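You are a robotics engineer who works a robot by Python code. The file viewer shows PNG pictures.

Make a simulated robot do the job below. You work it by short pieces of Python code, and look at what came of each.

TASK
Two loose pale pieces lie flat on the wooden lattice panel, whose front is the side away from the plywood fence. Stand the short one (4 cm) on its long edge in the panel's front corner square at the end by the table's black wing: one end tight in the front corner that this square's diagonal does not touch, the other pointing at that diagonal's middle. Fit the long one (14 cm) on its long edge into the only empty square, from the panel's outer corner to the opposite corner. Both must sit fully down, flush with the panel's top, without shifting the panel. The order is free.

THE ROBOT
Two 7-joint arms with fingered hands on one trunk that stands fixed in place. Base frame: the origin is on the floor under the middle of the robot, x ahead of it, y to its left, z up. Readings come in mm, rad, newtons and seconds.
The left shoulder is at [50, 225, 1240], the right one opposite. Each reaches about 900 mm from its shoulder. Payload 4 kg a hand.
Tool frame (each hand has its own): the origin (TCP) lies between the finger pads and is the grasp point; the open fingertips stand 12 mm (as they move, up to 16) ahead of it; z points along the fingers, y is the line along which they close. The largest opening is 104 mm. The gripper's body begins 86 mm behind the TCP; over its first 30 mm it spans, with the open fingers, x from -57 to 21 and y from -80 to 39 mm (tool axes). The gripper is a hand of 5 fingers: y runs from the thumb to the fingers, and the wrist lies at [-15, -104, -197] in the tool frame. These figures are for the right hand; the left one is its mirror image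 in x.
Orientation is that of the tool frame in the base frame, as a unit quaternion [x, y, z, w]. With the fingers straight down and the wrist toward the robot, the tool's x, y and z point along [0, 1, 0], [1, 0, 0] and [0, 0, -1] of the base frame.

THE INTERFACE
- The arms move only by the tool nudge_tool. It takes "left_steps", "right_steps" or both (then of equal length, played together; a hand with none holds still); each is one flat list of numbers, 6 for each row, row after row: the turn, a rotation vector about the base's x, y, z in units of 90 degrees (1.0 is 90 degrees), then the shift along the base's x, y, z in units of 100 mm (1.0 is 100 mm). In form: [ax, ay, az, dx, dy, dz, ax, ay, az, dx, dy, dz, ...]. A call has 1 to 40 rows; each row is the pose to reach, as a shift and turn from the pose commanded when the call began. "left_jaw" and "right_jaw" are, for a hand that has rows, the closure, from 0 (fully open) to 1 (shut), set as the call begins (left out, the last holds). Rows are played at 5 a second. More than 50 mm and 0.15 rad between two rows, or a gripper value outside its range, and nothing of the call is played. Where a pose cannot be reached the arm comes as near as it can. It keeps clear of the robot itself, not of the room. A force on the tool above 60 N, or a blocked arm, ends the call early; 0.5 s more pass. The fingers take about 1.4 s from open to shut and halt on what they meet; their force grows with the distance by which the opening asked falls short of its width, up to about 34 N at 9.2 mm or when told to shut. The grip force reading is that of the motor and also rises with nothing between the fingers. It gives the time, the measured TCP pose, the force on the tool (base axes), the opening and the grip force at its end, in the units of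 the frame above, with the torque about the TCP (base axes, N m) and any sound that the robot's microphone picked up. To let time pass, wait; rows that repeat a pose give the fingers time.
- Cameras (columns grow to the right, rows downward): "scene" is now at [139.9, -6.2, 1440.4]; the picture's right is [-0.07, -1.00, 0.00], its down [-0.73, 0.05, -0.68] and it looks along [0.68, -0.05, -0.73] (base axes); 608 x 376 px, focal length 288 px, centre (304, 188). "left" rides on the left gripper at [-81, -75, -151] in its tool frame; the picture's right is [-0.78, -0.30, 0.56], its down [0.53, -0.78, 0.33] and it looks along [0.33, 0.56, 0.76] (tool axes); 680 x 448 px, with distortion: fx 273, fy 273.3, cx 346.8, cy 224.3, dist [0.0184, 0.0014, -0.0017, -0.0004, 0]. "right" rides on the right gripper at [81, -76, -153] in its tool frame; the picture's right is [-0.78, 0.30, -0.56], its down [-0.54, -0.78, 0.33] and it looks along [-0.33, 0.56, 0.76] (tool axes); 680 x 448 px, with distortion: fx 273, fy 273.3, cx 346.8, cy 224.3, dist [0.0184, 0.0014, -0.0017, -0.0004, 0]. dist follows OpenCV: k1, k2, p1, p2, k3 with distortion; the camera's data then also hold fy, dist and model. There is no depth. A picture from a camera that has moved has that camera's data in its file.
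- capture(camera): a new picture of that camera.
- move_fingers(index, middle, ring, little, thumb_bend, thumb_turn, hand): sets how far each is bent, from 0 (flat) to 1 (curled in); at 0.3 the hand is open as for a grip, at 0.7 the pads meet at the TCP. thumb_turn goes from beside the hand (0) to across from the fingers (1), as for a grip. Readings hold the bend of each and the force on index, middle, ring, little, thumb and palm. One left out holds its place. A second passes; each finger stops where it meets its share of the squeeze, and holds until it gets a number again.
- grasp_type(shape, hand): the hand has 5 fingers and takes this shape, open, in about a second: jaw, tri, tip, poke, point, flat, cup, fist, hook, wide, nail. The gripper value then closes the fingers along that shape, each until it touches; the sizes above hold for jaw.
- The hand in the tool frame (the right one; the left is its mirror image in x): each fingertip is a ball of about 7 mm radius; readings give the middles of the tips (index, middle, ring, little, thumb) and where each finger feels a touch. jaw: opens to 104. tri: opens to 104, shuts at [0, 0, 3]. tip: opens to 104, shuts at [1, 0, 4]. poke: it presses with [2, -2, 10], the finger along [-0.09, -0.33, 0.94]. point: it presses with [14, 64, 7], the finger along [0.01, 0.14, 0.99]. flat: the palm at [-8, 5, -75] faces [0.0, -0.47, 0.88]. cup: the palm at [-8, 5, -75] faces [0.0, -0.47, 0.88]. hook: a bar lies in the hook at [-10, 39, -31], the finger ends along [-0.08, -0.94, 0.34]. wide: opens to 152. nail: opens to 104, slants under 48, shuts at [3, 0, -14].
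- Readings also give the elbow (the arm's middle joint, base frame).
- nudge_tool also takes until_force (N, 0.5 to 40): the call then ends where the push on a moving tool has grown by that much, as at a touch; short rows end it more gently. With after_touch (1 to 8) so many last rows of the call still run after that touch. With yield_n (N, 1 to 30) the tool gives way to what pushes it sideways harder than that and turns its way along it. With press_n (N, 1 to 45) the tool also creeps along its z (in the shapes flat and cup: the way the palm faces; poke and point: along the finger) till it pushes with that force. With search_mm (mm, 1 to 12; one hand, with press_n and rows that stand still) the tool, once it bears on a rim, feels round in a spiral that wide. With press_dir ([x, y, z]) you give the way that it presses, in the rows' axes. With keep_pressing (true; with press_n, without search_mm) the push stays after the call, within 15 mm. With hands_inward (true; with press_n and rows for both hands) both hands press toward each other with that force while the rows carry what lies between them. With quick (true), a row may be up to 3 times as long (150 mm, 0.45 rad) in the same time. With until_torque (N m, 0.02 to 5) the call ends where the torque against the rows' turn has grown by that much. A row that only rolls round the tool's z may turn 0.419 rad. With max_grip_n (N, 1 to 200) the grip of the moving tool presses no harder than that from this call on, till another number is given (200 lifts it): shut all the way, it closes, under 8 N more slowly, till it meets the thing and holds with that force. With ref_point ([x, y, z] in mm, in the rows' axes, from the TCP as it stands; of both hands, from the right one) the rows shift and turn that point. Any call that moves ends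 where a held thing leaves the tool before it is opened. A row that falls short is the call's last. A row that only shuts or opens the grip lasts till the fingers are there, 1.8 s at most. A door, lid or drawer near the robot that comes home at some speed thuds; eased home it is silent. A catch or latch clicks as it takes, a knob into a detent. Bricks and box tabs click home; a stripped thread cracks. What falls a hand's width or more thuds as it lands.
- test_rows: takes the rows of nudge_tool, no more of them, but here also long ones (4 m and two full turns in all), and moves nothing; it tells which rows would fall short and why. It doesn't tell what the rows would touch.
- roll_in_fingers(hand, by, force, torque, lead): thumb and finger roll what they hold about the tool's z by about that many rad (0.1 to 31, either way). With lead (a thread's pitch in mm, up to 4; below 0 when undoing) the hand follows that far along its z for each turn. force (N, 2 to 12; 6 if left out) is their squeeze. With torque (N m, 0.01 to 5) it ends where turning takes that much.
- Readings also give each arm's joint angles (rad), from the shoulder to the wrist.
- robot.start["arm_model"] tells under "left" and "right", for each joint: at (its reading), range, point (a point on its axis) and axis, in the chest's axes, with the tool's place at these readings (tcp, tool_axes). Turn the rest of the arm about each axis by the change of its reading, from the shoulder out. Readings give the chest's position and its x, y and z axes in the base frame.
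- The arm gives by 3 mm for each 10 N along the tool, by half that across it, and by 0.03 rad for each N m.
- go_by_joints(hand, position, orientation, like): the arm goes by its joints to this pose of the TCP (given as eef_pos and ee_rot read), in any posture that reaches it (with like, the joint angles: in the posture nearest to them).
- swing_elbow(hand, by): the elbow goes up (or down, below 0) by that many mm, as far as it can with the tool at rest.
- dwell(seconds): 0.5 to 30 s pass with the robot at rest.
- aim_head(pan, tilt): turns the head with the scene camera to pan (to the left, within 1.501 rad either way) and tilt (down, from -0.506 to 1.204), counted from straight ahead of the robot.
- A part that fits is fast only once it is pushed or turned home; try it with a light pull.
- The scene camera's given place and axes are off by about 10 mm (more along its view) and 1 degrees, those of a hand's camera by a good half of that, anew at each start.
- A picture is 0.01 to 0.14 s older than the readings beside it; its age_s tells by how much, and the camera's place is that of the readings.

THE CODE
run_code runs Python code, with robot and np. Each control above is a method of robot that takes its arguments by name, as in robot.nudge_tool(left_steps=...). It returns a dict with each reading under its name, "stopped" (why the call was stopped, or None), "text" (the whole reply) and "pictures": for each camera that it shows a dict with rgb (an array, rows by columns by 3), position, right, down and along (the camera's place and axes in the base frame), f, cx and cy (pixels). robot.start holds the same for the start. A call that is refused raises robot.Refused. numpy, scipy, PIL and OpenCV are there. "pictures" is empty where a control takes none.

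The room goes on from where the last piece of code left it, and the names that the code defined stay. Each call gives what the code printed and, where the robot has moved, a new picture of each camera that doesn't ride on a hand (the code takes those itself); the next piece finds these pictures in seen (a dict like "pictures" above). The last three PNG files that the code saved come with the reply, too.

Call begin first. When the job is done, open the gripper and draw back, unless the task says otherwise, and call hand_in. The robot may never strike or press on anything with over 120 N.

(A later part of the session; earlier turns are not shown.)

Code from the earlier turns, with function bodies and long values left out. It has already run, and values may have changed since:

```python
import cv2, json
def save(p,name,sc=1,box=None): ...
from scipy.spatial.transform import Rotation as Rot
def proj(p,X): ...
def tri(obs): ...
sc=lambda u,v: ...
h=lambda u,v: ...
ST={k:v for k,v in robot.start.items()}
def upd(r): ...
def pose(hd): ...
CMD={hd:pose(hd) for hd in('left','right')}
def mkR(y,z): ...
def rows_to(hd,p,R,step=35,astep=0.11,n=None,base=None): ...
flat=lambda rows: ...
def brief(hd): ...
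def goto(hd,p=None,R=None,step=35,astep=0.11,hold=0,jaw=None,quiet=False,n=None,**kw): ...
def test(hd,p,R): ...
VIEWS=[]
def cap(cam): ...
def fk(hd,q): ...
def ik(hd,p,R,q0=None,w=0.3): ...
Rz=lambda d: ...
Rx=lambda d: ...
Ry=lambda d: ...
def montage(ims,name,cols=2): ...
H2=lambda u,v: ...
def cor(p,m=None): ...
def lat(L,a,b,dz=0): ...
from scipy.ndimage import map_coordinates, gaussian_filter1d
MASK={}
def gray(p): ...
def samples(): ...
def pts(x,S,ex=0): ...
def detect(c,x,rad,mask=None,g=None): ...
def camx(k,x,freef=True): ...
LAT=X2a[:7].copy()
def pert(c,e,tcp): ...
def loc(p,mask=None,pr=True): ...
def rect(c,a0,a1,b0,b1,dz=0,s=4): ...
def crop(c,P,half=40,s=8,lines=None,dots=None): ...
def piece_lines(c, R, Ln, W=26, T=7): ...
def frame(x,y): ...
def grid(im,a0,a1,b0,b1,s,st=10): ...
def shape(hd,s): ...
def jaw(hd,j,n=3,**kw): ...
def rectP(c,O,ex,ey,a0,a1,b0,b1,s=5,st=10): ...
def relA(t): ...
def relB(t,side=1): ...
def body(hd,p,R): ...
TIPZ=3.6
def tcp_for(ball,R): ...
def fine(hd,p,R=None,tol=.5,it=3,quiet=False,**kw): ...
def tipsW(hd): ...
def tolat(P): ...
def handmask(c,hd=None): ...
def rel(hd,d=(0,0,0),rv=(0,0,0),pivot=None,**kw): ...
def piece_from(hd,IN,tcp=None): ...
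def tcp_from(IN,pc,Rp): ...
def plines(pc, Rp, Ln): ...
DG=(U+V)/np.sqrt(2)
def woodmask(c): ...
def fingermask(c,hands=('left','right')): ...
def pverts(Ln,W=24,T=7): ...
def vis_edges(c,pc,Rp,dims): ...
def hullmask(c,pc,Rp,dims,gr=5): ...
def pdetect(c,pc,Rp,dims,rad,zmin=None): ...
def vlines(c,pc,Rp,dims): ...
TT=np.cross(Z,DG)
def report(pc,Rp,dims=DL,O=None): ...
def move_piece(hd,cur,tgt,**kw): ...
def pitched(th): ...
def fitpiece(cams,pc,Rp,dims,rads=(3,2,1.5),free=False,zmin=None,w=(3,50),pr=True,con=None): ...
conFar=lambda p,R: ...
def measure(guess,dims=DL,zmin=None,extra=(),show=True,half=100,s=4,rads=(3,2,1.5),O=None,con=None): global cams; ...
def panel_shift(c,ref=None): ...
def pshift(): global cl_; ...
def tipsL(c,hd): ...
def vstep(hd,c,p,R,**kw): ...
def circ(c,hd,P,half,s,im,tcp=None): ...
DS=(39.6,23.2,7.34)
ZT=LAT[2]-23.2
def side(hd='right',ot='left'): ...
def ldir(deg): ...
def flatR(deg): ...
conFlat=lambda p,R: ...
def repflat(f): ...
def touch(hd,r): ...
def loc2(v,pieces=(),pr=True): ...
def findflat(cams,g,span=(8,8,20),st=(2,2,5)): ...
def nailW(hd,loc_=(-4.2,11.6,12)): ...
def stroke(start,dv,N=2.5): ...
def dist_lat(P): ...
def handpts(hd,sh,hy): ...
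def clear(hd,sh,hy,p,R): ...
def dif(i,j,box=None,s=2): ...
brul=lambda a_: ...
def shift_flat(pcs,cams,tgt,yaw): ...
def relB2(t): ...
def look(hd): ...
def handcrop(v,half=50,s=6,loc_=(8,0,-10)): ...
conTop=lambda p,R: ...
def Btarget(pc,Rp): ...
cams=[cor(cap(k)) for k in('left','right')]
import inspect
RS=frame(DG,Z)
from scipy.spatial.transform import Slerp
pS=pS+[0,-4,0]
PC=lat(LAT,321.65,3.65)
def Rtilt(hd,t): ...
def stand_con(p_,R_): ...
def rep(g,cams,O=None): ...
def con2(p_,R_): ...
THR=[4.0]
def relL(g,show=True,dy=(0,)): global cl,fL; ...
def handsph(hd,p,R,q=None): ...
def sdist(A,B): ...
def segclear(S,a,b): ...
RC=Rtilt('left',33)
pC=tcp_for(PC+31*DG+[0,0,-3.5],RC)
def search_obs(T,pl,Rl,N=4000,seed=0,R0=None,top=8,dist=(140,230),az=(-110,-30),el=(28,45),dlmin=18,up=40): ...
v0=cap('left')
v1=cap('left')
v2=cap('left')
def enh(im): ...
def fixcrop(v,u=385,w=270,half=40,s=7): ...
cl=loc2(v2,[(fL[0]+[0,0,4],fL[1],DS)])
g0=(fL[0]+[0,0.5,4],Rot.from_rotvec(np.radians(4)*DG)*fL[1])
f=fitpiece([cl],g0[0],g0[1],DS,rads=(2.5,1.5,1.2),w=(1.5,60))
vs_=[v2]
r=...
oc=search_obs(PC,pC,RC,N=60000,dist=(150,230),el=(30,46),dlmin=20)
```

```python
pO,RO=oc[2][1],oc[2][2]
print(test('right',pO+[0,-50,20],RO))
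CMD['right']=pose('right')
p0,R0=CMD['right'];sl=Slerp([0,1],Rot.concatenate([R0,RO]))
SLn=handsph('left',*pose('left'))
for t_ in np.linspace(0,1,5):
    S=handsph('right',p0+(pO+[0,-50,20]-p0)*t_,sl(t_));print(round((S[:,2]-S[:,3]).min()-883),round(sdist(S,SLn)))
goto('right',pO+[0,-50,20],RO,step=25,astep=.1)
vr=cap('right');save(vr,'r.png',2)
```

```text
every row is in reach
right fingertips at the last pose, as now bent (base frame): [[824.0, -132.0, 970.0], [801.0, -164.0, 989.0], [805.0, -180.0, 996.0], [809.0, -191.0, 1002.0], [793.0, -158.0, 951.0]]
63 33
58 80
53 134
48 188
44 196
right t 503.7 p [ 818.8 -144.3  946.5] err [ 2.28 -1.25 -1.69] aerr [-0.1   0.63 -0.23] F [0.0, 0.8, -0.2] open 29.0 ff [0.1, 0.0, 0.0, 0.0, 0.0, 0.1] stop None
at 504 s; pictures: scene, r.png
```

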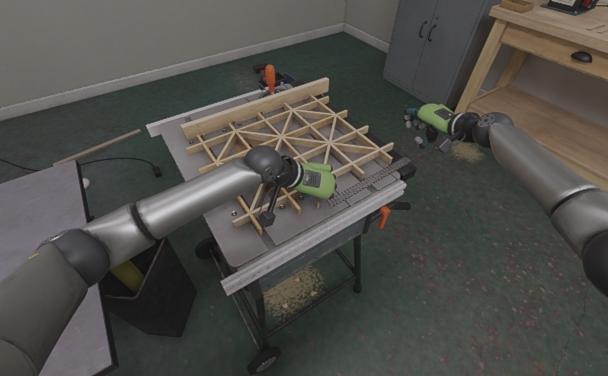

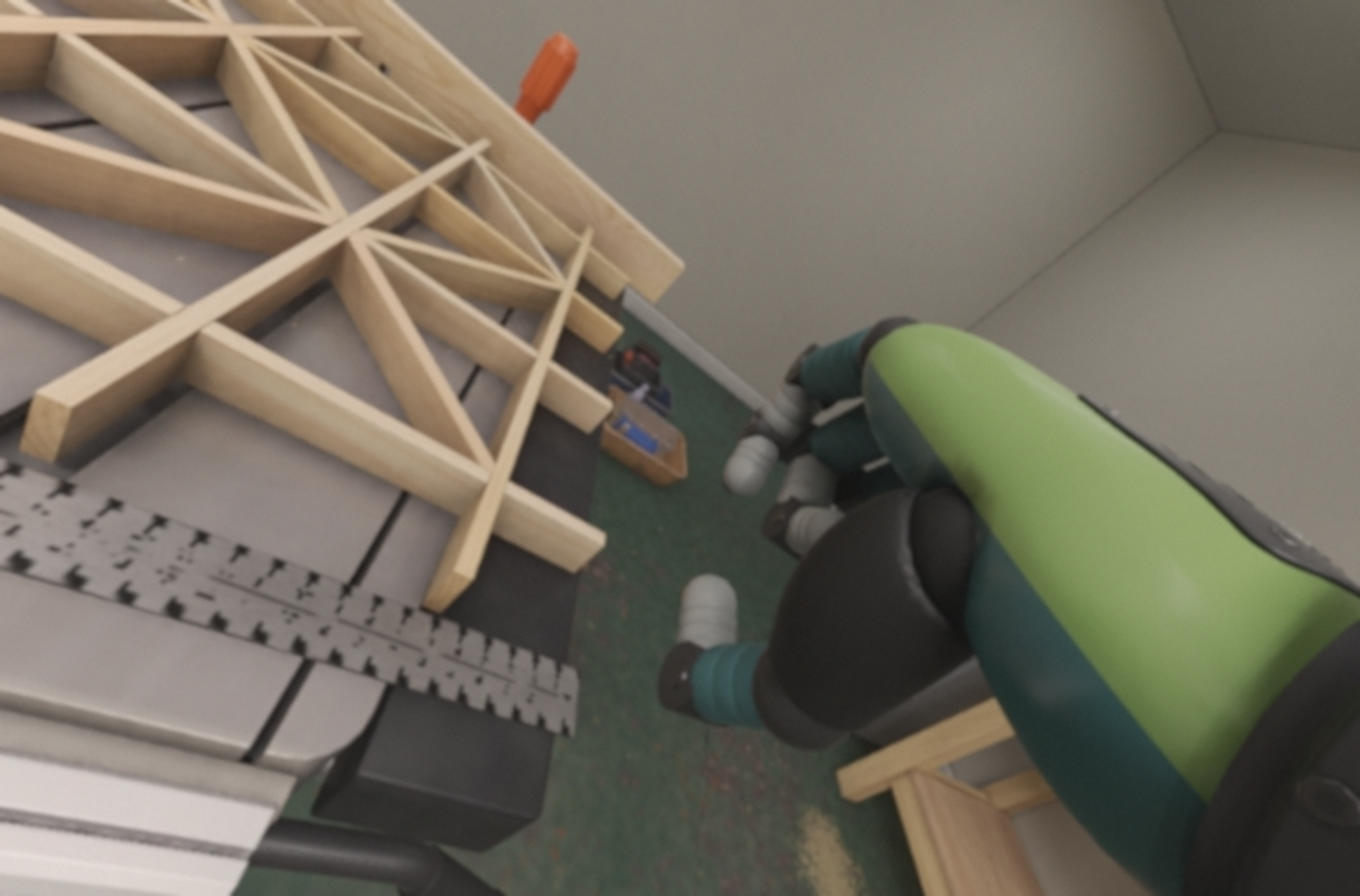

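```python
THR[0]=4.0
cr=loc2(vr)
print(tolat(cr['position']))
im=rect(cr,270,450,-100,110,dz=ZT-LAT[2],s=5); im=grid(im,270,450,-100,110,5)
im2=rect(cr,270,450,-100,110,dz=0,s=5); im2=grid(im2,270,450,-100,110,5)
montage([np.array(im),np.array(im2)],'a.png')
```

```text
loc 209 [ 0.05  0.16 -0.58  0.9   0.67  0.87] 109 0.12
[[ 380.45 -172.38  154.09]]
at 504 s; pictures: a.png
```

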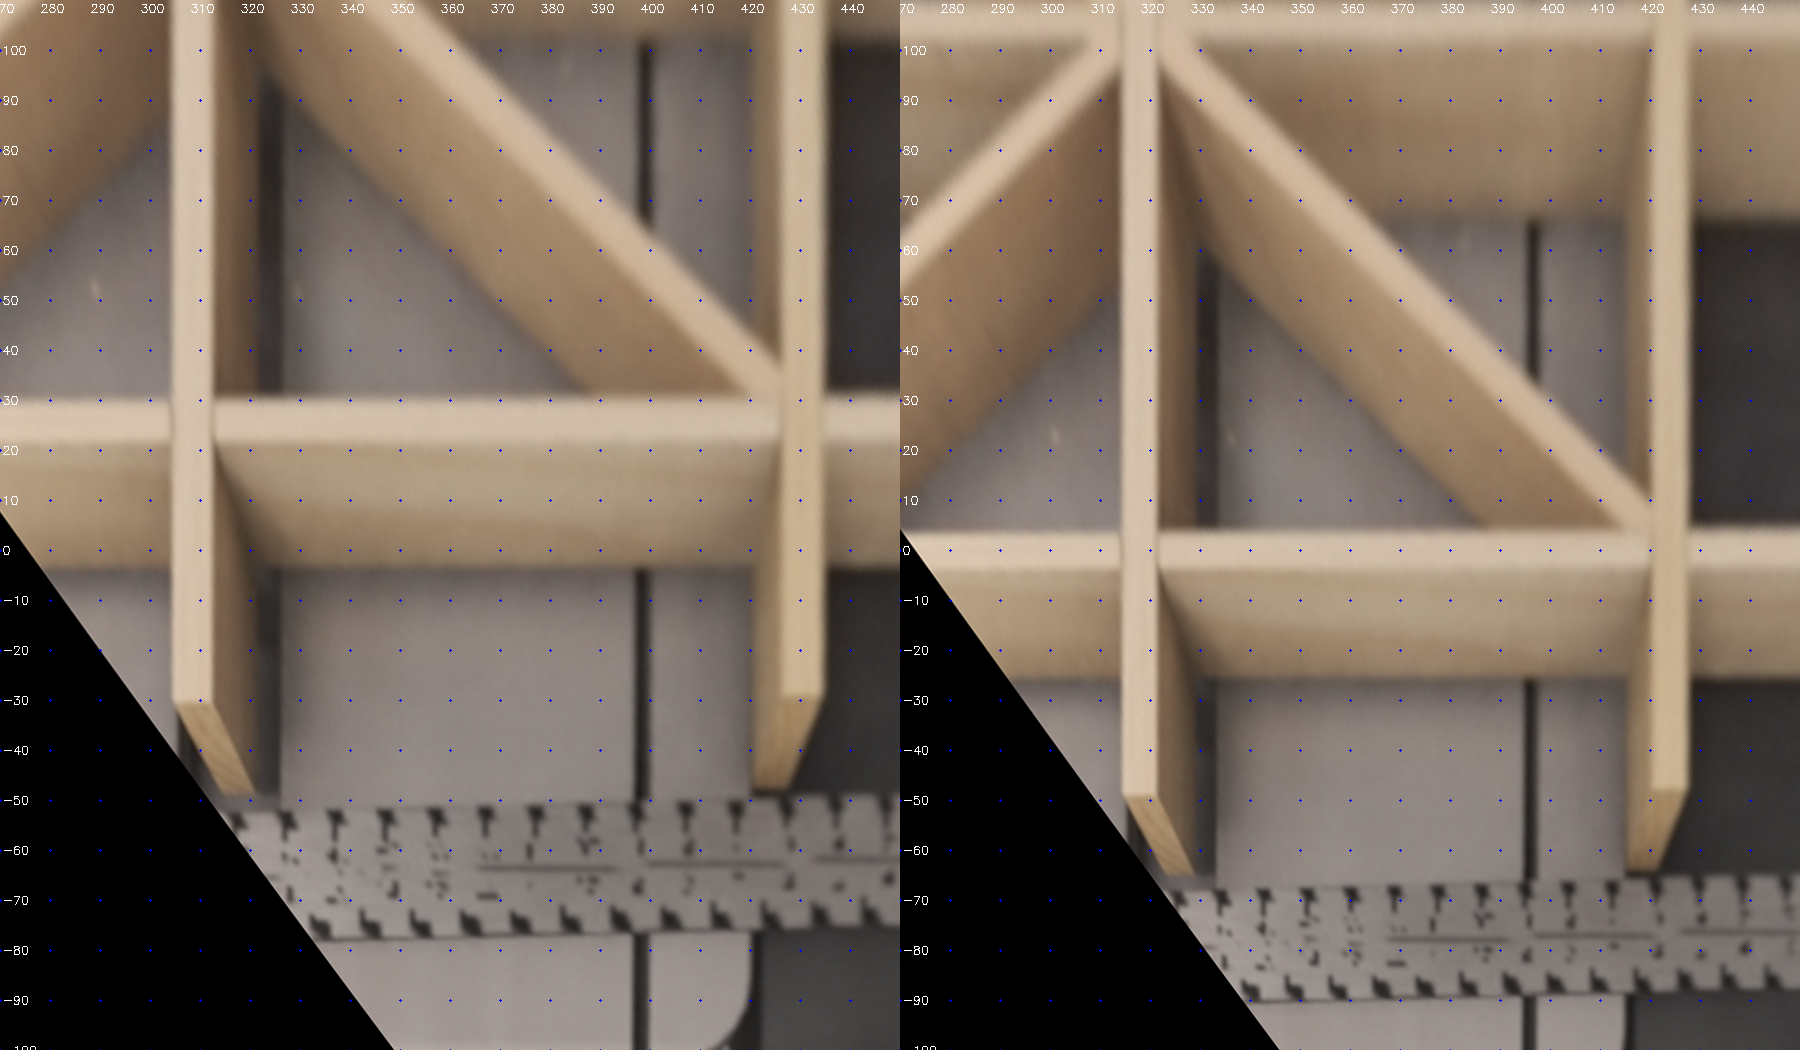

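```python
THR[0]=2.2
p,R=pose('left')
ball=p+R.apply([0,0,TIPZ])
Rp0=Rot.from_rotvec(np.radians(4.3)*DG)*Rot.from_rotvec([0,0,np.radians(1.0)])*RS
pc0=ball-Rp0.apply([11.6,8.2,-0.3])
INL=(R.inv().apply(pc0-p),R.inv()*Rp0)
print(pc0-pS)
def wp(a,b,h): 
    P=lat(LAT,a,b);P[2]=ZT+11.6+h;return tcp_from(INL,P,RS)
W=[wp(165,-50,34),wp(275,-32,34)]
SR=handsph('right',*pose('right'),ST['right_joint angles'])
for w in W+[wp(340,22,34),wp(340,22,0)]:
    q,e,m=ik('left',*w);print(w[0],e,m,sdist(handsph('left',*w,q),SR),clear('left','tip',9,*w))
CMD['left']=pose('left')
r=goto('left',*W[0],step=6,astep=.03);print(r.get('left_touch'))
r=goto('left',*W[1],step=10);print(r.get('left_touch'),r.get('heard'))
g=piece_from('left',INL)
g=measure(g,DS,half=50,s=6,rads=(3,2,1.5),O=wp(275,-32,34)[0]*0+lat(LAT,275,-32))
```

```text
[ 1.6  -1.24  3.87]
[607.9   76.07 916.51] 0.00013345223497168363 0.858283264869532 189.82741783601267 (np.float64(33.4), array([ 4., 11., 12.]))
[697.91  10.33 916.51] 0.0006324802957350177 0.7167171850235257 133.62951246590004 (np.float64(23.4), array([ -5., -10.,  12.]))
[781.99   1.91 916.51] 0.003158031722118699 0.4341040012379081 86.4222649299996 (np.float64(27.4), array([ -5., -10.,  12.]))
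[781.99   1.91 882.51] 0.005139878263684697 0.3794017378809366 90.5678743609244 (np.float64(4.3), array([ -0., -15., -11.]))
left t 505.4 p [608.4  75.3 917.8] err [ 0.5  -0.77  1.29] aerr [ 0.09 -0.16 -0.12] F [0.0, -0.1, -0.7] open 4.5 ff [4.5, 0.0, 0.1, 0.0, 4.6, 0.1] stop None
[[-0.7, 4.0, 3.1], None, None, None, [-0.6, -2.5, 2.9]]
left t 508.2 p [698.3  11.2 917.2] err [0.39 0.87 0.69] aerr [ 0.2  -0.16 -0.09] F [-0.3, 0.1, -1.0] open 4.5 ff [4.5, 0.1, 0.0, 0.1, 4.5, 0.0] stop None
[[-0.5, 4.1, 3.9], None, None, None, [-0.6, -2.6, 3.0]] None
loc 210 [-0.4   0.75  0.07  0.69  1.31 -0.65] 40 0.16
loc 211 [ 0.1   0.31 -0.67  0.78  0.55  0.84] 133 0.15
fit [ -2.42  -0.24   0.93 -11.01   2.93  62.01] [23, 0] 0.08
near bottom [17.76  1.78 12.38] top [17.76  1.96 35.58]
far bottom [-21.77  -0.61  12.4 ] top [-21.77  -0.44  35.6 ]
rot err (roll,pitch,yaw) deg [  -0.02   -0.66 -176.53]
at 508 s; pictures: scene, a.png
```

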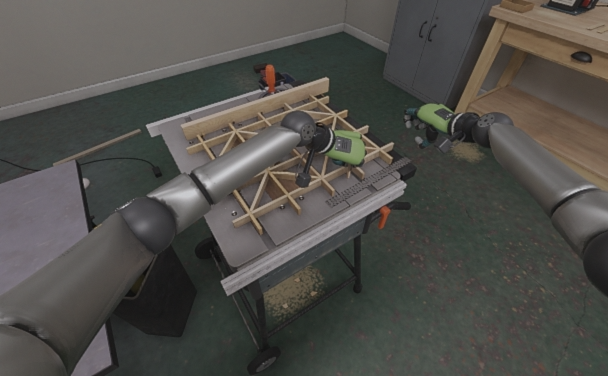

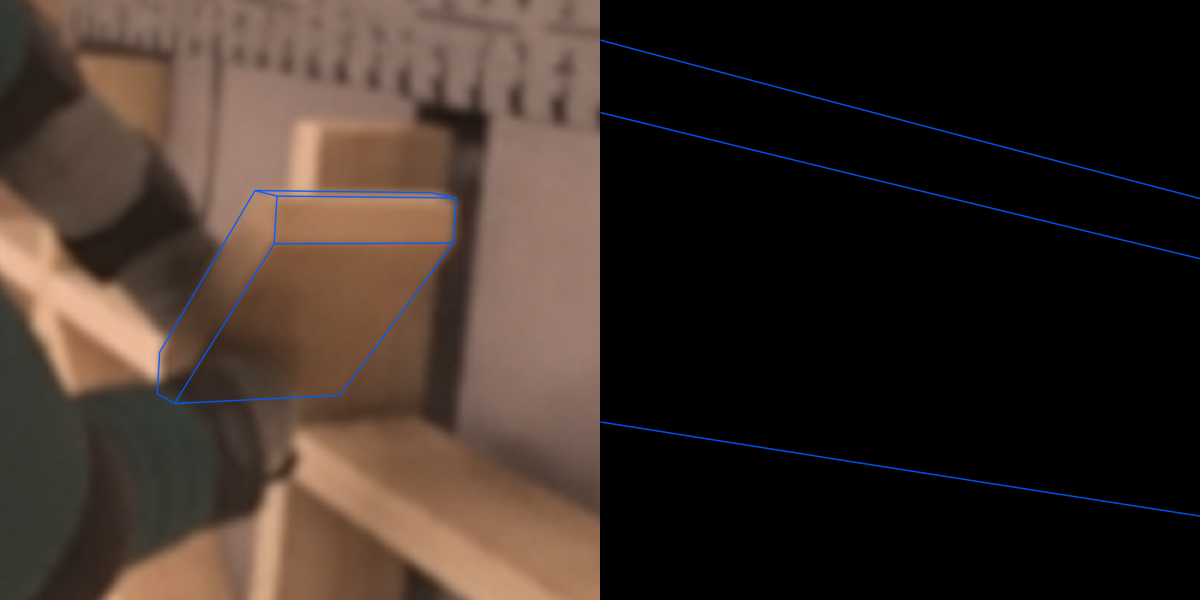

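```python
def wps(s,h,t=0,IN=None): 
    P=PC+(19.8+s)*DG+t*TT;P[2]=ZT+11.6+h;return tcp_from(IN or INL,P,RS)
r=goto('left',*wps(7,32),step=10);print(r.get('left_touch'))
SL=handsph('left',*pose('left'),ST['left_joint angles'])
print(sdist(handsph('right',pO,RO),SL),sdist(handsph('right',pO,RO),handsph('left',*wps(0,0))))
goto('right',pO,RO,step=15)
def rep2(g):
    X=g[1].apply([1,0,0]);W_=g[1].apply([0,1,0])
    o=[]
    for nm,sx in(('corner',-1),('far',1)):
        for nm2,w in(('top',1),('bot',-1)):
            d=g[0]+g[1].apply([sx*19.8,w*11.6,0])-PC;o.append('%s-%s s %.2f t %.2f z %.2f'%(nm,nm2,d@DG,d@TT,d[2]))
    print(' | '.join(o));print('yaw %.2f pitch(far up) %.2f roll(top to +t) %.2f'%(np.degrees(np.arcsin(X@TT)),np.degrees(np.arcsin(X[2])),np.degrees(np.arcsin(W_@TT))))
def corner_lines():
    L_=[]
    for a0,b0,a1,b1 in((321.65,3.65,380,3.65),(321.65,3.65,321.65,60),(321.65,-3.65,380,-3.65),(314.35,3.65,314.35,60)):
        L_.append((lat(LAT,a0,b0),lat(LAT,a1,b1)))
    return L_
def meas(g0,zmin=None,con=None,rads=(3,2,1.5),half=45,s=6,w=(3,60),lat_lines=False):
    global cams
    cams=[]
    for k in('left','right'):
        THR[0]=2.5 if k=='left' else 4.0
        cams.append(loc2(cap(k),[(g0[0],g0[1],DS)]))
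    f=fitpiece(cams,g0[0],g0[1],DS,zmin=zmin,rads=rads,con=con,w=w)
    rep2(f);ctr=f[0]+[0,0,6]
    montage([crop(c,ctr,half,s,lines=vlines(c,*f)+(corner_lines() if lat_lines else [])) for c in cams]+[crop(c,ctr,half,s) for c in cams],'a.png')
    c=cams[0];P=c['tcp'][0]+c['tcp'][1].apply(c['tips']['left'][[0,4]]);q=f[1].inv().apply(P-f[0])
    d=c['tcp'][0]+c['tcp'][1].apply([0,0,TIPZ])-PC
    print('tips in piece',q[0],q[1],'| ball s,t,z',np.array([d@DG,d@TT,d[2]]))
    return f[0],f[1]
g=meas(piece_from('left',INL),lat_lines=True)
save(VIEWS[-1],'r.png',2);save(VIEWS[-2],'l.png',2)
```

```text
left t 510.4 p [784.    3.1 912.5] err [ 1.16  1.2  -2.01] aerr [ 0.06 -0.15 -0.01] F [0.1, -0.9, 0.0] open 4.8 ff [4.5, 0.1, 0.1, 0.1, 4.6, 0.0] stop None
[[-1.0, 2.8, 3.5], None, None, None, [-2.1, -4.1, 3.3]]
36.46222123645653 43.76282125711739
right t 511.5 p [817.7 -93.2 926.9] err [ 1.18 -0.15 -1.29] aerr [-0.04  0.48 -0.23] F [0.5, 0.7, 0.3] open 29.0 ff [0.1, 0.1, 0.0, 0.0, 0.0, 0.0] stop None
loc 212 [ 0.62  0.24 -0.09  0.22  0.87  1.23] 49 0.14
loc 213 [ 1.72  0.69 -0.34  0.84  1.96  1.4 ] 78 0.12
fit [-2.46 -0.15  1.71  5.67 -4.4  -5.44] [21, 30] 0.13
corner-top s 5.64 t 1.24 z 31.53 | corner-bot s 5.81 t 1.40 z 8.34 | far-top s 45.24 t 0.94 z 31.81 | far-bot s 45.41 t 1.10 z 8.61
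yaw -0.43 pitch(far up) 0.40 roll(top to +t) -0.42
tips in piece [13.75  6.13  7.72] [13.98  6.63 -9.88] | ball s,t,z [40.17  1.86 26.51]
at 512 s; pictures: scene, a.png, r.png, l.png
```

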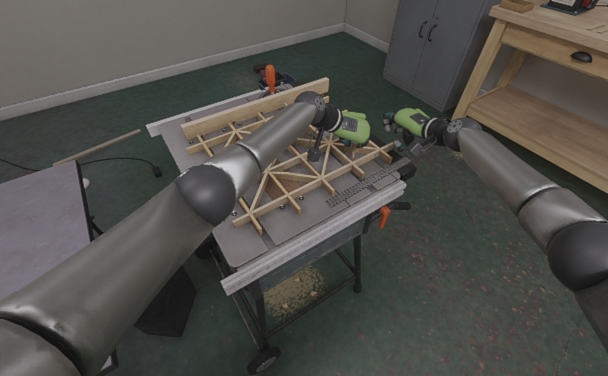

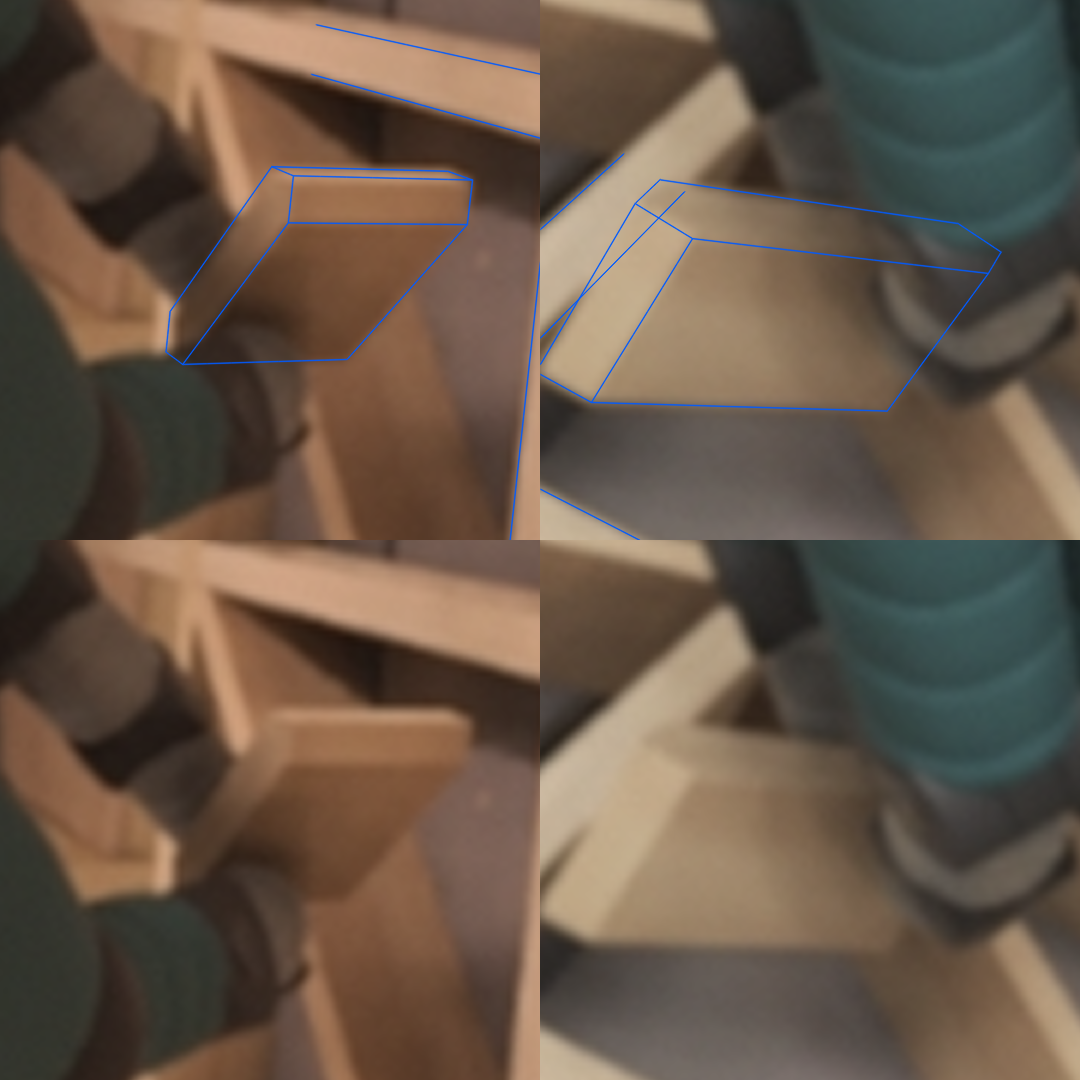

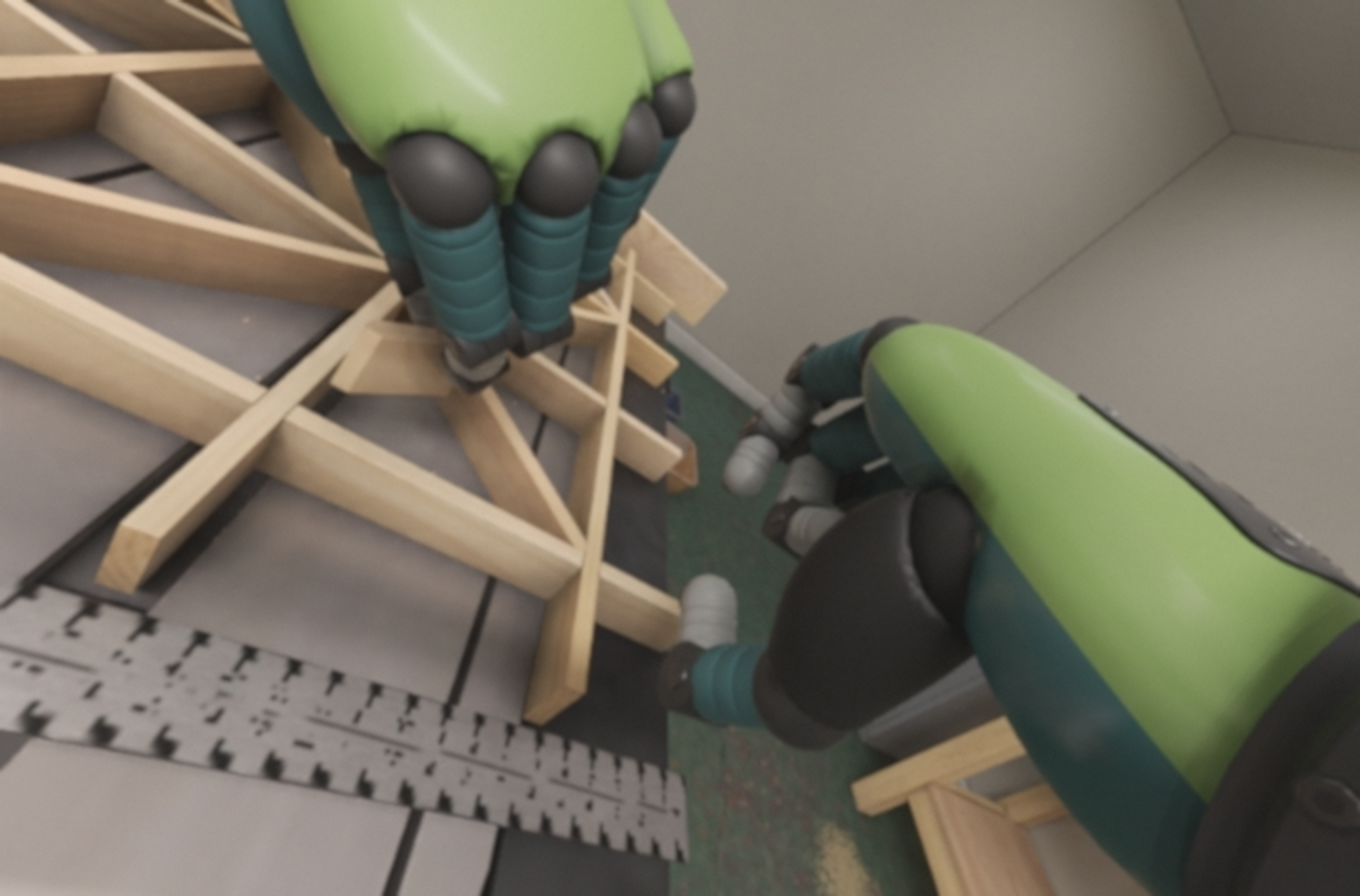

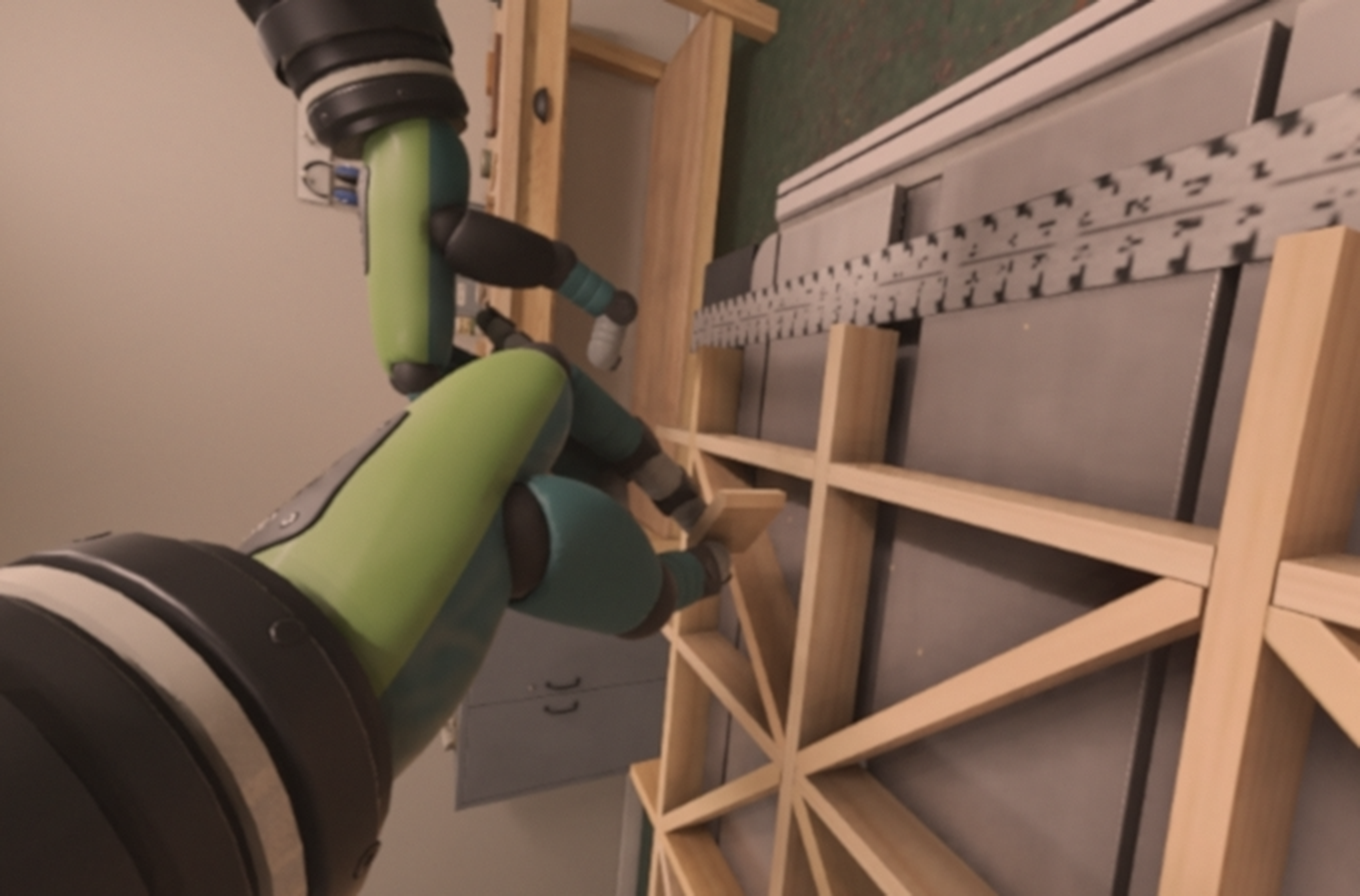

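```python
def fingerview(g,half=60,s=8,ctr=None):
    ims=[];ctr=g[0]+8*DG+[0,0,8] if ctr is None else ctr
    for c in cams:
        im=enh(crop(c,ctr,half,s)); ims.append(circ(c,'left',ctr,half,s,im,tcp=cams[0]['tcp']))
    montage(ims,'b.png')
fingerview(g)
tc=cams[0]['tcp']
for s_ in(7,6,5,4,3,2,0):
    P=PC+(19.8+s_)*DG;P[2]=ZT+11.6
    pp=tc[0]+(P-g[0]);print(s_,[clear('left','tip',hy,pp,tc[1]) for hy in(9,12.5,13.7)])
```

```text
7 [(np.float64(4.8), array([ -0., -16., -14.])), (np.float64(2.8), array([ -0., -19., -14.])), (np.float64(2.2), array([ -0., -21., -14.]))]
6 [(np.float64(4.3), array([ -0., -16., -14.])), (np.float64(2.4), array([ -0., -19., -14.])), (np.float64(1.8), array([ -0., -21., -14.]))]
5 [(np.float64(3.8), array([ -0., -16., -14.])), (np.float64(1.9), array([ -0., -19., -14.])), (np.float64(1.2), array([ -0., -19., -11.]))]
4 [(np.float64(3.3), array([ -0., -16., -14.])), (np.float64(1.4), array([ -0., -18., -11.])), (np.float64(0.7), array([ -0., -19., -11.]))]
3 [(np.float64(2.8), array([ -0., -16., -14.])), (np.float64(0.8), array([ -0., -18., -11.])), (np.float64(0.1), array([ -0., -19., -11.]))]
2 [(np.float64(2.3), array([ -0., -16., -14.])), (np.float64(0.3), array([ -0., -18., -11.])), (np.float64(-0.4), array([ -0., -19., -11.]))]
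0 [(np.float64(1.3), array([ -0., -15., -11.])), (np.float64(-0.8), array([ -0., -18., -11.])), (np.float64(-1.4), array([ -0., -19., -11.]))]
at 512 s; pictures: b.png
```

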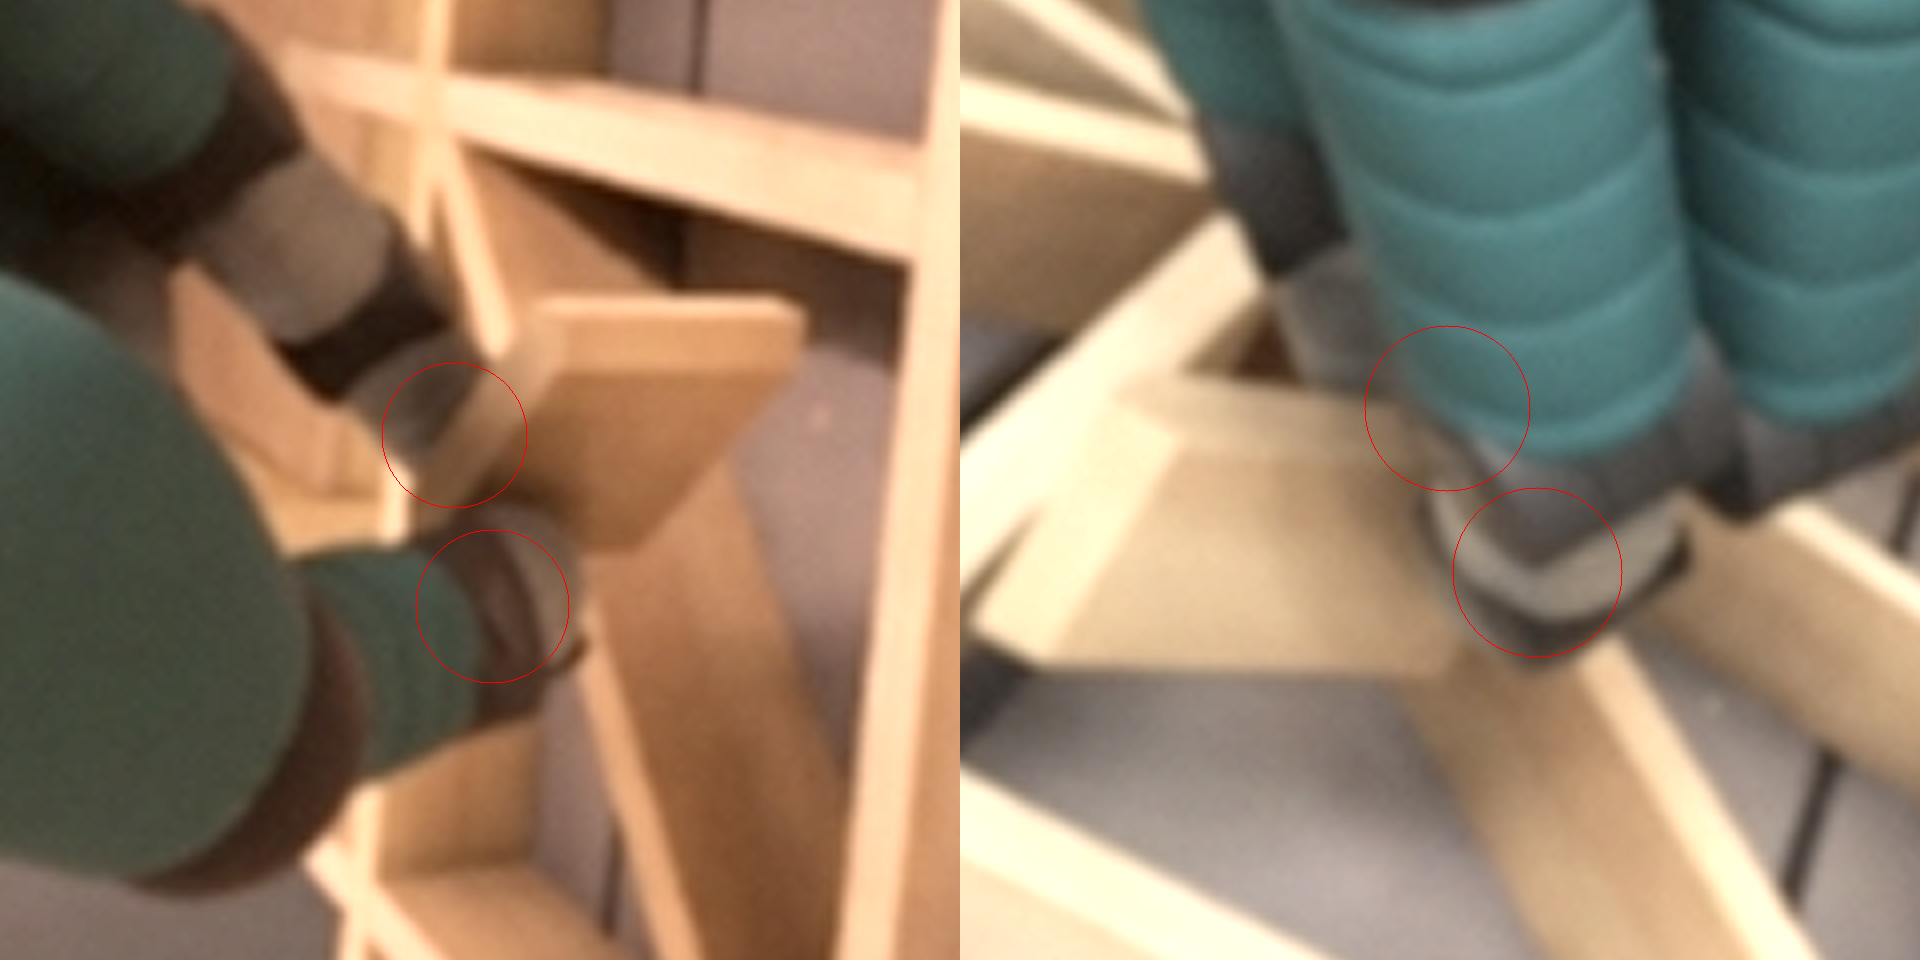

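```python
def tgt(s,h,t=0):
    P=PC+(19.8+s)*DG+t*TT;P[2]=ZT+11.6+h;return P
CMD['left']=pose('left')
d=tgt(7.5,17,-0.3)-g[0];print(d)
r=rel('left',d,step=3,until_force=2.5);print(r.get('left_touch'))
g=meas((g[0]+d,g[1]),zmin=878,lat_lines=True)
```

```text
[  1.76  -1.48 -14.67]
left t 512.8 p [784.8   1.2 899.3] err [-0.96 -0.52  1.47] aerr [-0.03 -0.11  0.11] F [0.2, 0.8, -0.3] open 4.8 ff [4.6, 0.0, 0.0, 0.0, 4.6, 0.0] stop None
[[-0.9, 2.6, 2.7], None, None, None, [-1.1, -4.1, 3.0]]
loc 214 [-0.21 -0.07 -0.11  0.52  0.64  1.87] 40 0.16
loc 215 [ 1.85  0.66 -0.36  1.14  2.43  1.41] 72 0.15
fit [-0.45 -1.07  2.04  7.66  3.88 -1.35] [15, 23] 0.08
corner-top s 7.02 t -1.37 z 18.97 | corner-bot s 7.10 t -1.03 z -4.22 | far-top s 46.62 t -1.73 z 19.09 | far-bot s 46.69 t -1.38 z -4.10
yaw -0.51 pitch(far up) 0.17 roll(top to +t) -0.85
tips in piece [12.42  5.66  7.44] [ 12.58   6.02 -10.16] | ball s,t,z [40.17 -0.46 13.29]
at 513 s; pictures: scene, a.png
```

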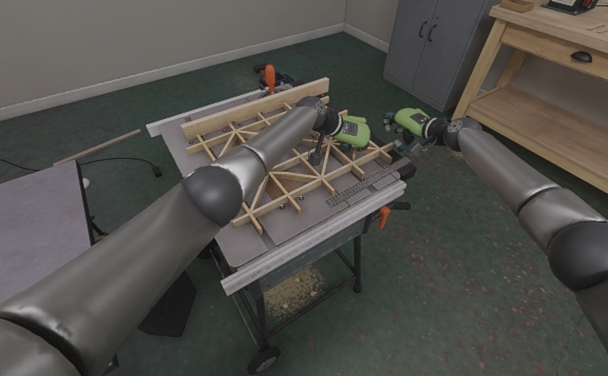

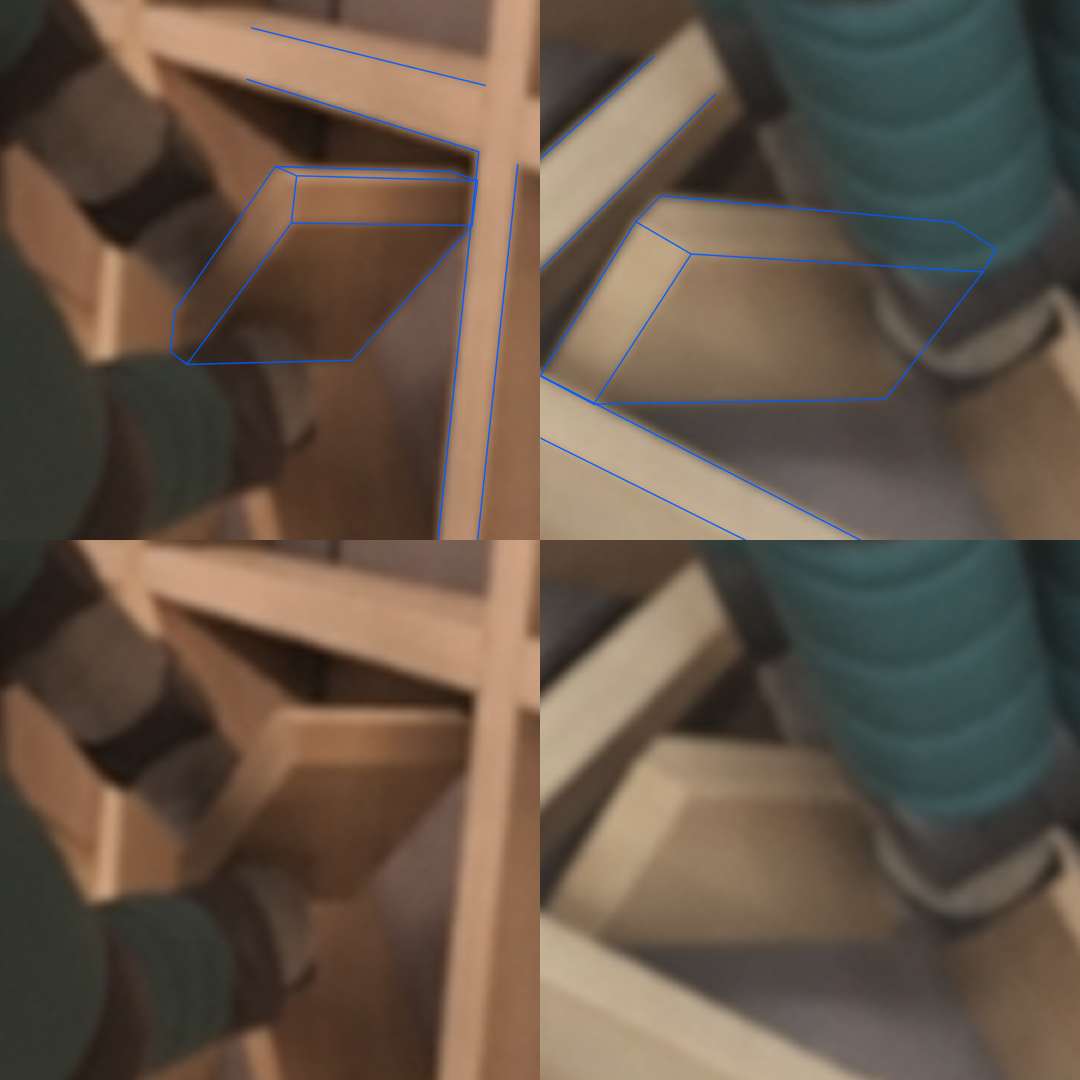

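```python
d=tgt(7.5,5.5,-0.8)-g[0];print(d)
r=rel('left',d,step=2.5,until_force=2.5);print(r.get('left_touch'))
g=meas((g[0]+d,g[1]),zmin=880,lat_lines=True)
```

```text
[  0.45   0.57 -13.54]
left t 514.3 p [784.7   1.7 885.7] err [-1.51 -0.59  1.41] aerr [0.05 0.26 0.24] F [-0.6, -0.2, -0.4] open 4.8 ff [4.5, 0.1, 0.1, 0.0, 4.5, 0.0] stop None
[[-1.2, 3.4, 3.4], None, None, None, [-0.6, -4.4, 2.4]]
loc 216 [-0.87  0.5   0.62 -0.43  0.08  2.73] 29 0.11
loc 217 [ 1.97  0.76 -0.52  1.62  1.79  1.92] 56 0.13
fit [  0.48   0.96  -0.45   6.69 -12.73  26.47] [6, 6] 0.06
corner-top s 7.80 t -0.44 z 4.74 | corner-bot s 8.16 t 0.07 z -18.46 | far-top s 47.39 t 0.25 z 5.36 | far-bot s 47.74 t 0.76 z -17.83
yaw 1.00 pitch(far up) 0.90 roll(top to +t) -1.26
tips in piece [10.62  6.7   8.14] [11.2   6.94 -9.45] | ball s,t,z [39.38  0.61  0.41]
at 514 s; pictures: scene, a.png
```

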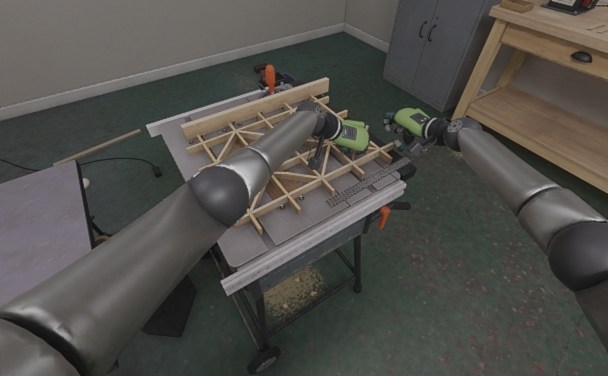

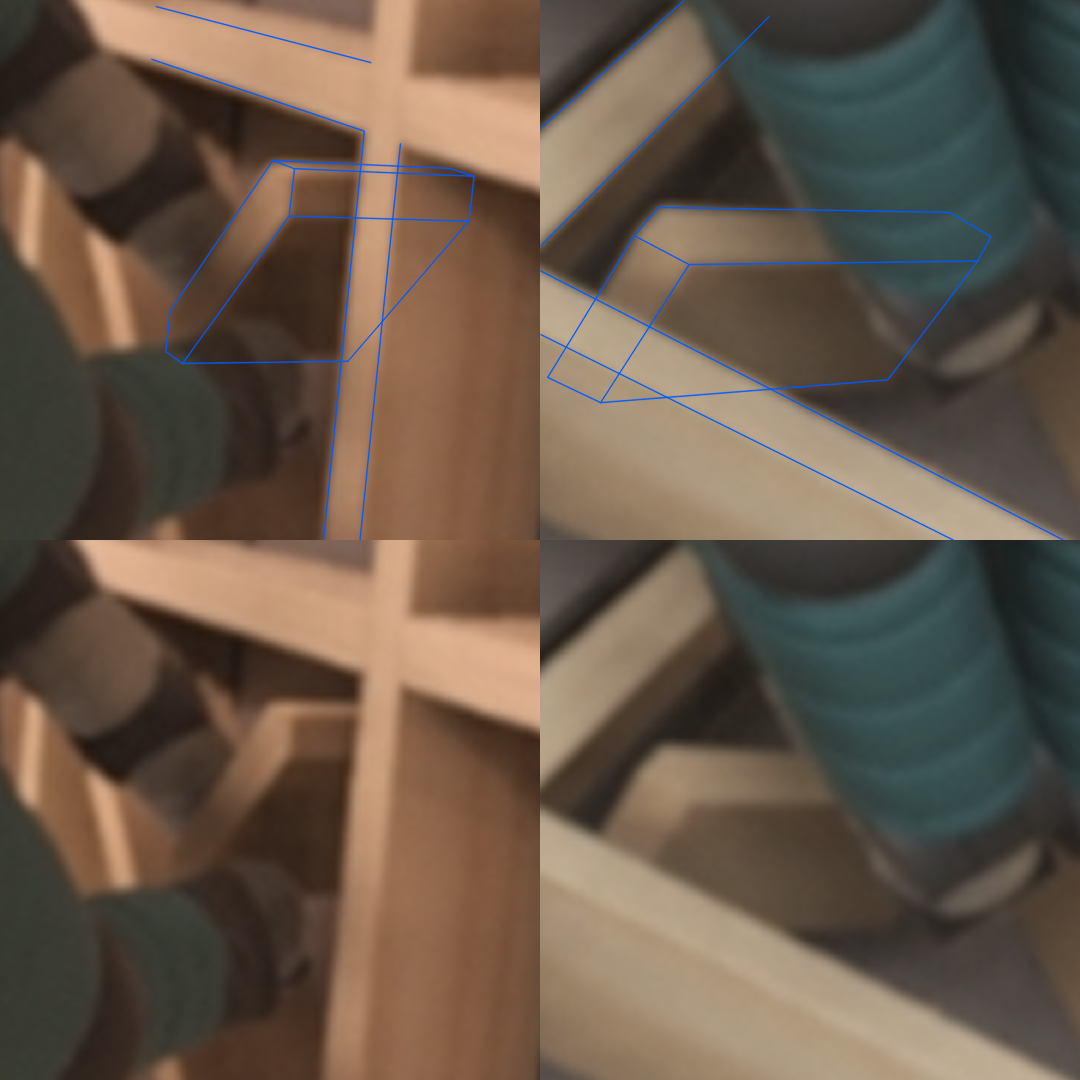

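```python
def greenmask(c):
    f=cv2.GaussianBlur(c['rgb'].astype(np.float32),(0,0),.8); r_,g_,b_=f[...,0],f[...,1],f[...,2]
    hand=(g_>r_+3)
    return ~cv2.dilate(hand.astype(np.uint8),np.ones((7,7),np.uint8)).astype(bool)
def occl(c,Q,mg=0.9):
    d=c['position']-Q;d/=np.linalg.norm(d)
    L_=max(0,(LAT[2]+1.5-Q[2])/d[2])
    if L_<=0:return False
    t=np.arange(1.5,L_+2,1.0)
    return dist_lat(Q+t[:,None]*d).min()<mg
def pdetect(c,pc,Rp,dims,rad,zmin=None):
    if 'pm2' not in c: c['pm2']=greenmask(c)&fingermask(c).astype(bool)&(MASK[c['cam']].astype(bool)|(c['cam']=='left'))
    m=c['pm2'];P=pc+Rp.apply(pverts(*dims));out=[];d=np.arange(-rad-1,rad+1.01,.25);im=c['rgb'].astype(float)
    for (i,j),nv,_ in vis_edges(c,pc,Rp,dims):
        q=proj(c,P[[i,j]]);Lp=np.linalg.norm(q[1]-q[0])
        if Lp<6:continue
        nn=int((Lp-3)/3)
        for f in (np.linspace(3/Lp,1-3/Lp,nn) if nn>1 else [.5]):
            Q=P[i]+f*(P[j]-P[i])
            if zmin is not None and Q[2]<zmin:continue
            if occl(c,Q):continue
            uv,u2=proj(c,np.array([Q,Q+.01*(P[j]-P[i])]));t=u2-uv;t/=np.linalg.norm(t);n=np.array([-t[1],t[0]]);u,v=uv
            if not(0<=u<679 and 0<=v<447) or not m[int(v),int(u)]:continue
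            g=[gaussian_filter1d(np.mean([map_coordinates(im[...,ch],[v+d*n[1]+a*t[1],u+d*n[0]+a*t[0]],order=1,mode='nearest') for a in(-1.5,0,1.5)],0),2,order=1)*4 for ch in range(3)]
            gr=np.sqrt(np.mean(np.square(g),0));k=4+np.argmax(gr[4:-4])
            if gr[k]<2.5 or k in(4,len(d)-5):continue
            dd=d[k]+.125*(gr[k-1]-gr[k+1])/(gr[k-1]-2*gr[k]+gr[k+1])
            out.append(np.r_[i,j,f,uv+dd*n,n,gr[k]])
    return np.array(out).reshape(-1,8)
def show(g,half=30,s=9,ctr=None,name='a.png'):
    ctr=g[0]+g[1].apply([-12,10,0]) if ctr is None else ctr
    ims=[]
    for c in cams:
        im=enh(crop(c,ctr,half,s))
        im=crop(dict(c,rgb=enh(c['rgb'])),ctr,half,s,lines=vlines(c,*g[:2],DS)+corner_lines())
        u0,v0=np.round(proj(c,ctr)[0])
        for d_ in pdetect(c,g[0],g[1],DS,1.5): cv2.circle(im,(int((d_[3]-u0+half)*s),int((d_[4]-v0+half)*s)),2,(255,0,0),-1)
        ims.append(im)
    montage(ims+[enh(crop(c,ctr,half,s)) for c in cams],name)
f=fitpiece(cams,g[0],g[1],DS,rads=(2,1.5,1.5),w=(3,60));rep2(f);show(f)
```

```text
fit [  0.05  -0.39  -0.01 -14.29   2.61 -17.27] [7, 21] 0.07
corner-top s 7.87 t -0.32 z 4.78 | corner-bot s 8.18 t -0.15 z -18.42 | far-top s 47.47 t -0.30 z 5.30 | far-bot s 47.77 t -0.13 z -17.90
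yaw 0.02 pitch(far up) 0.75 roll(top to +t) -0.42
at 514 s; pictures: a.png
```

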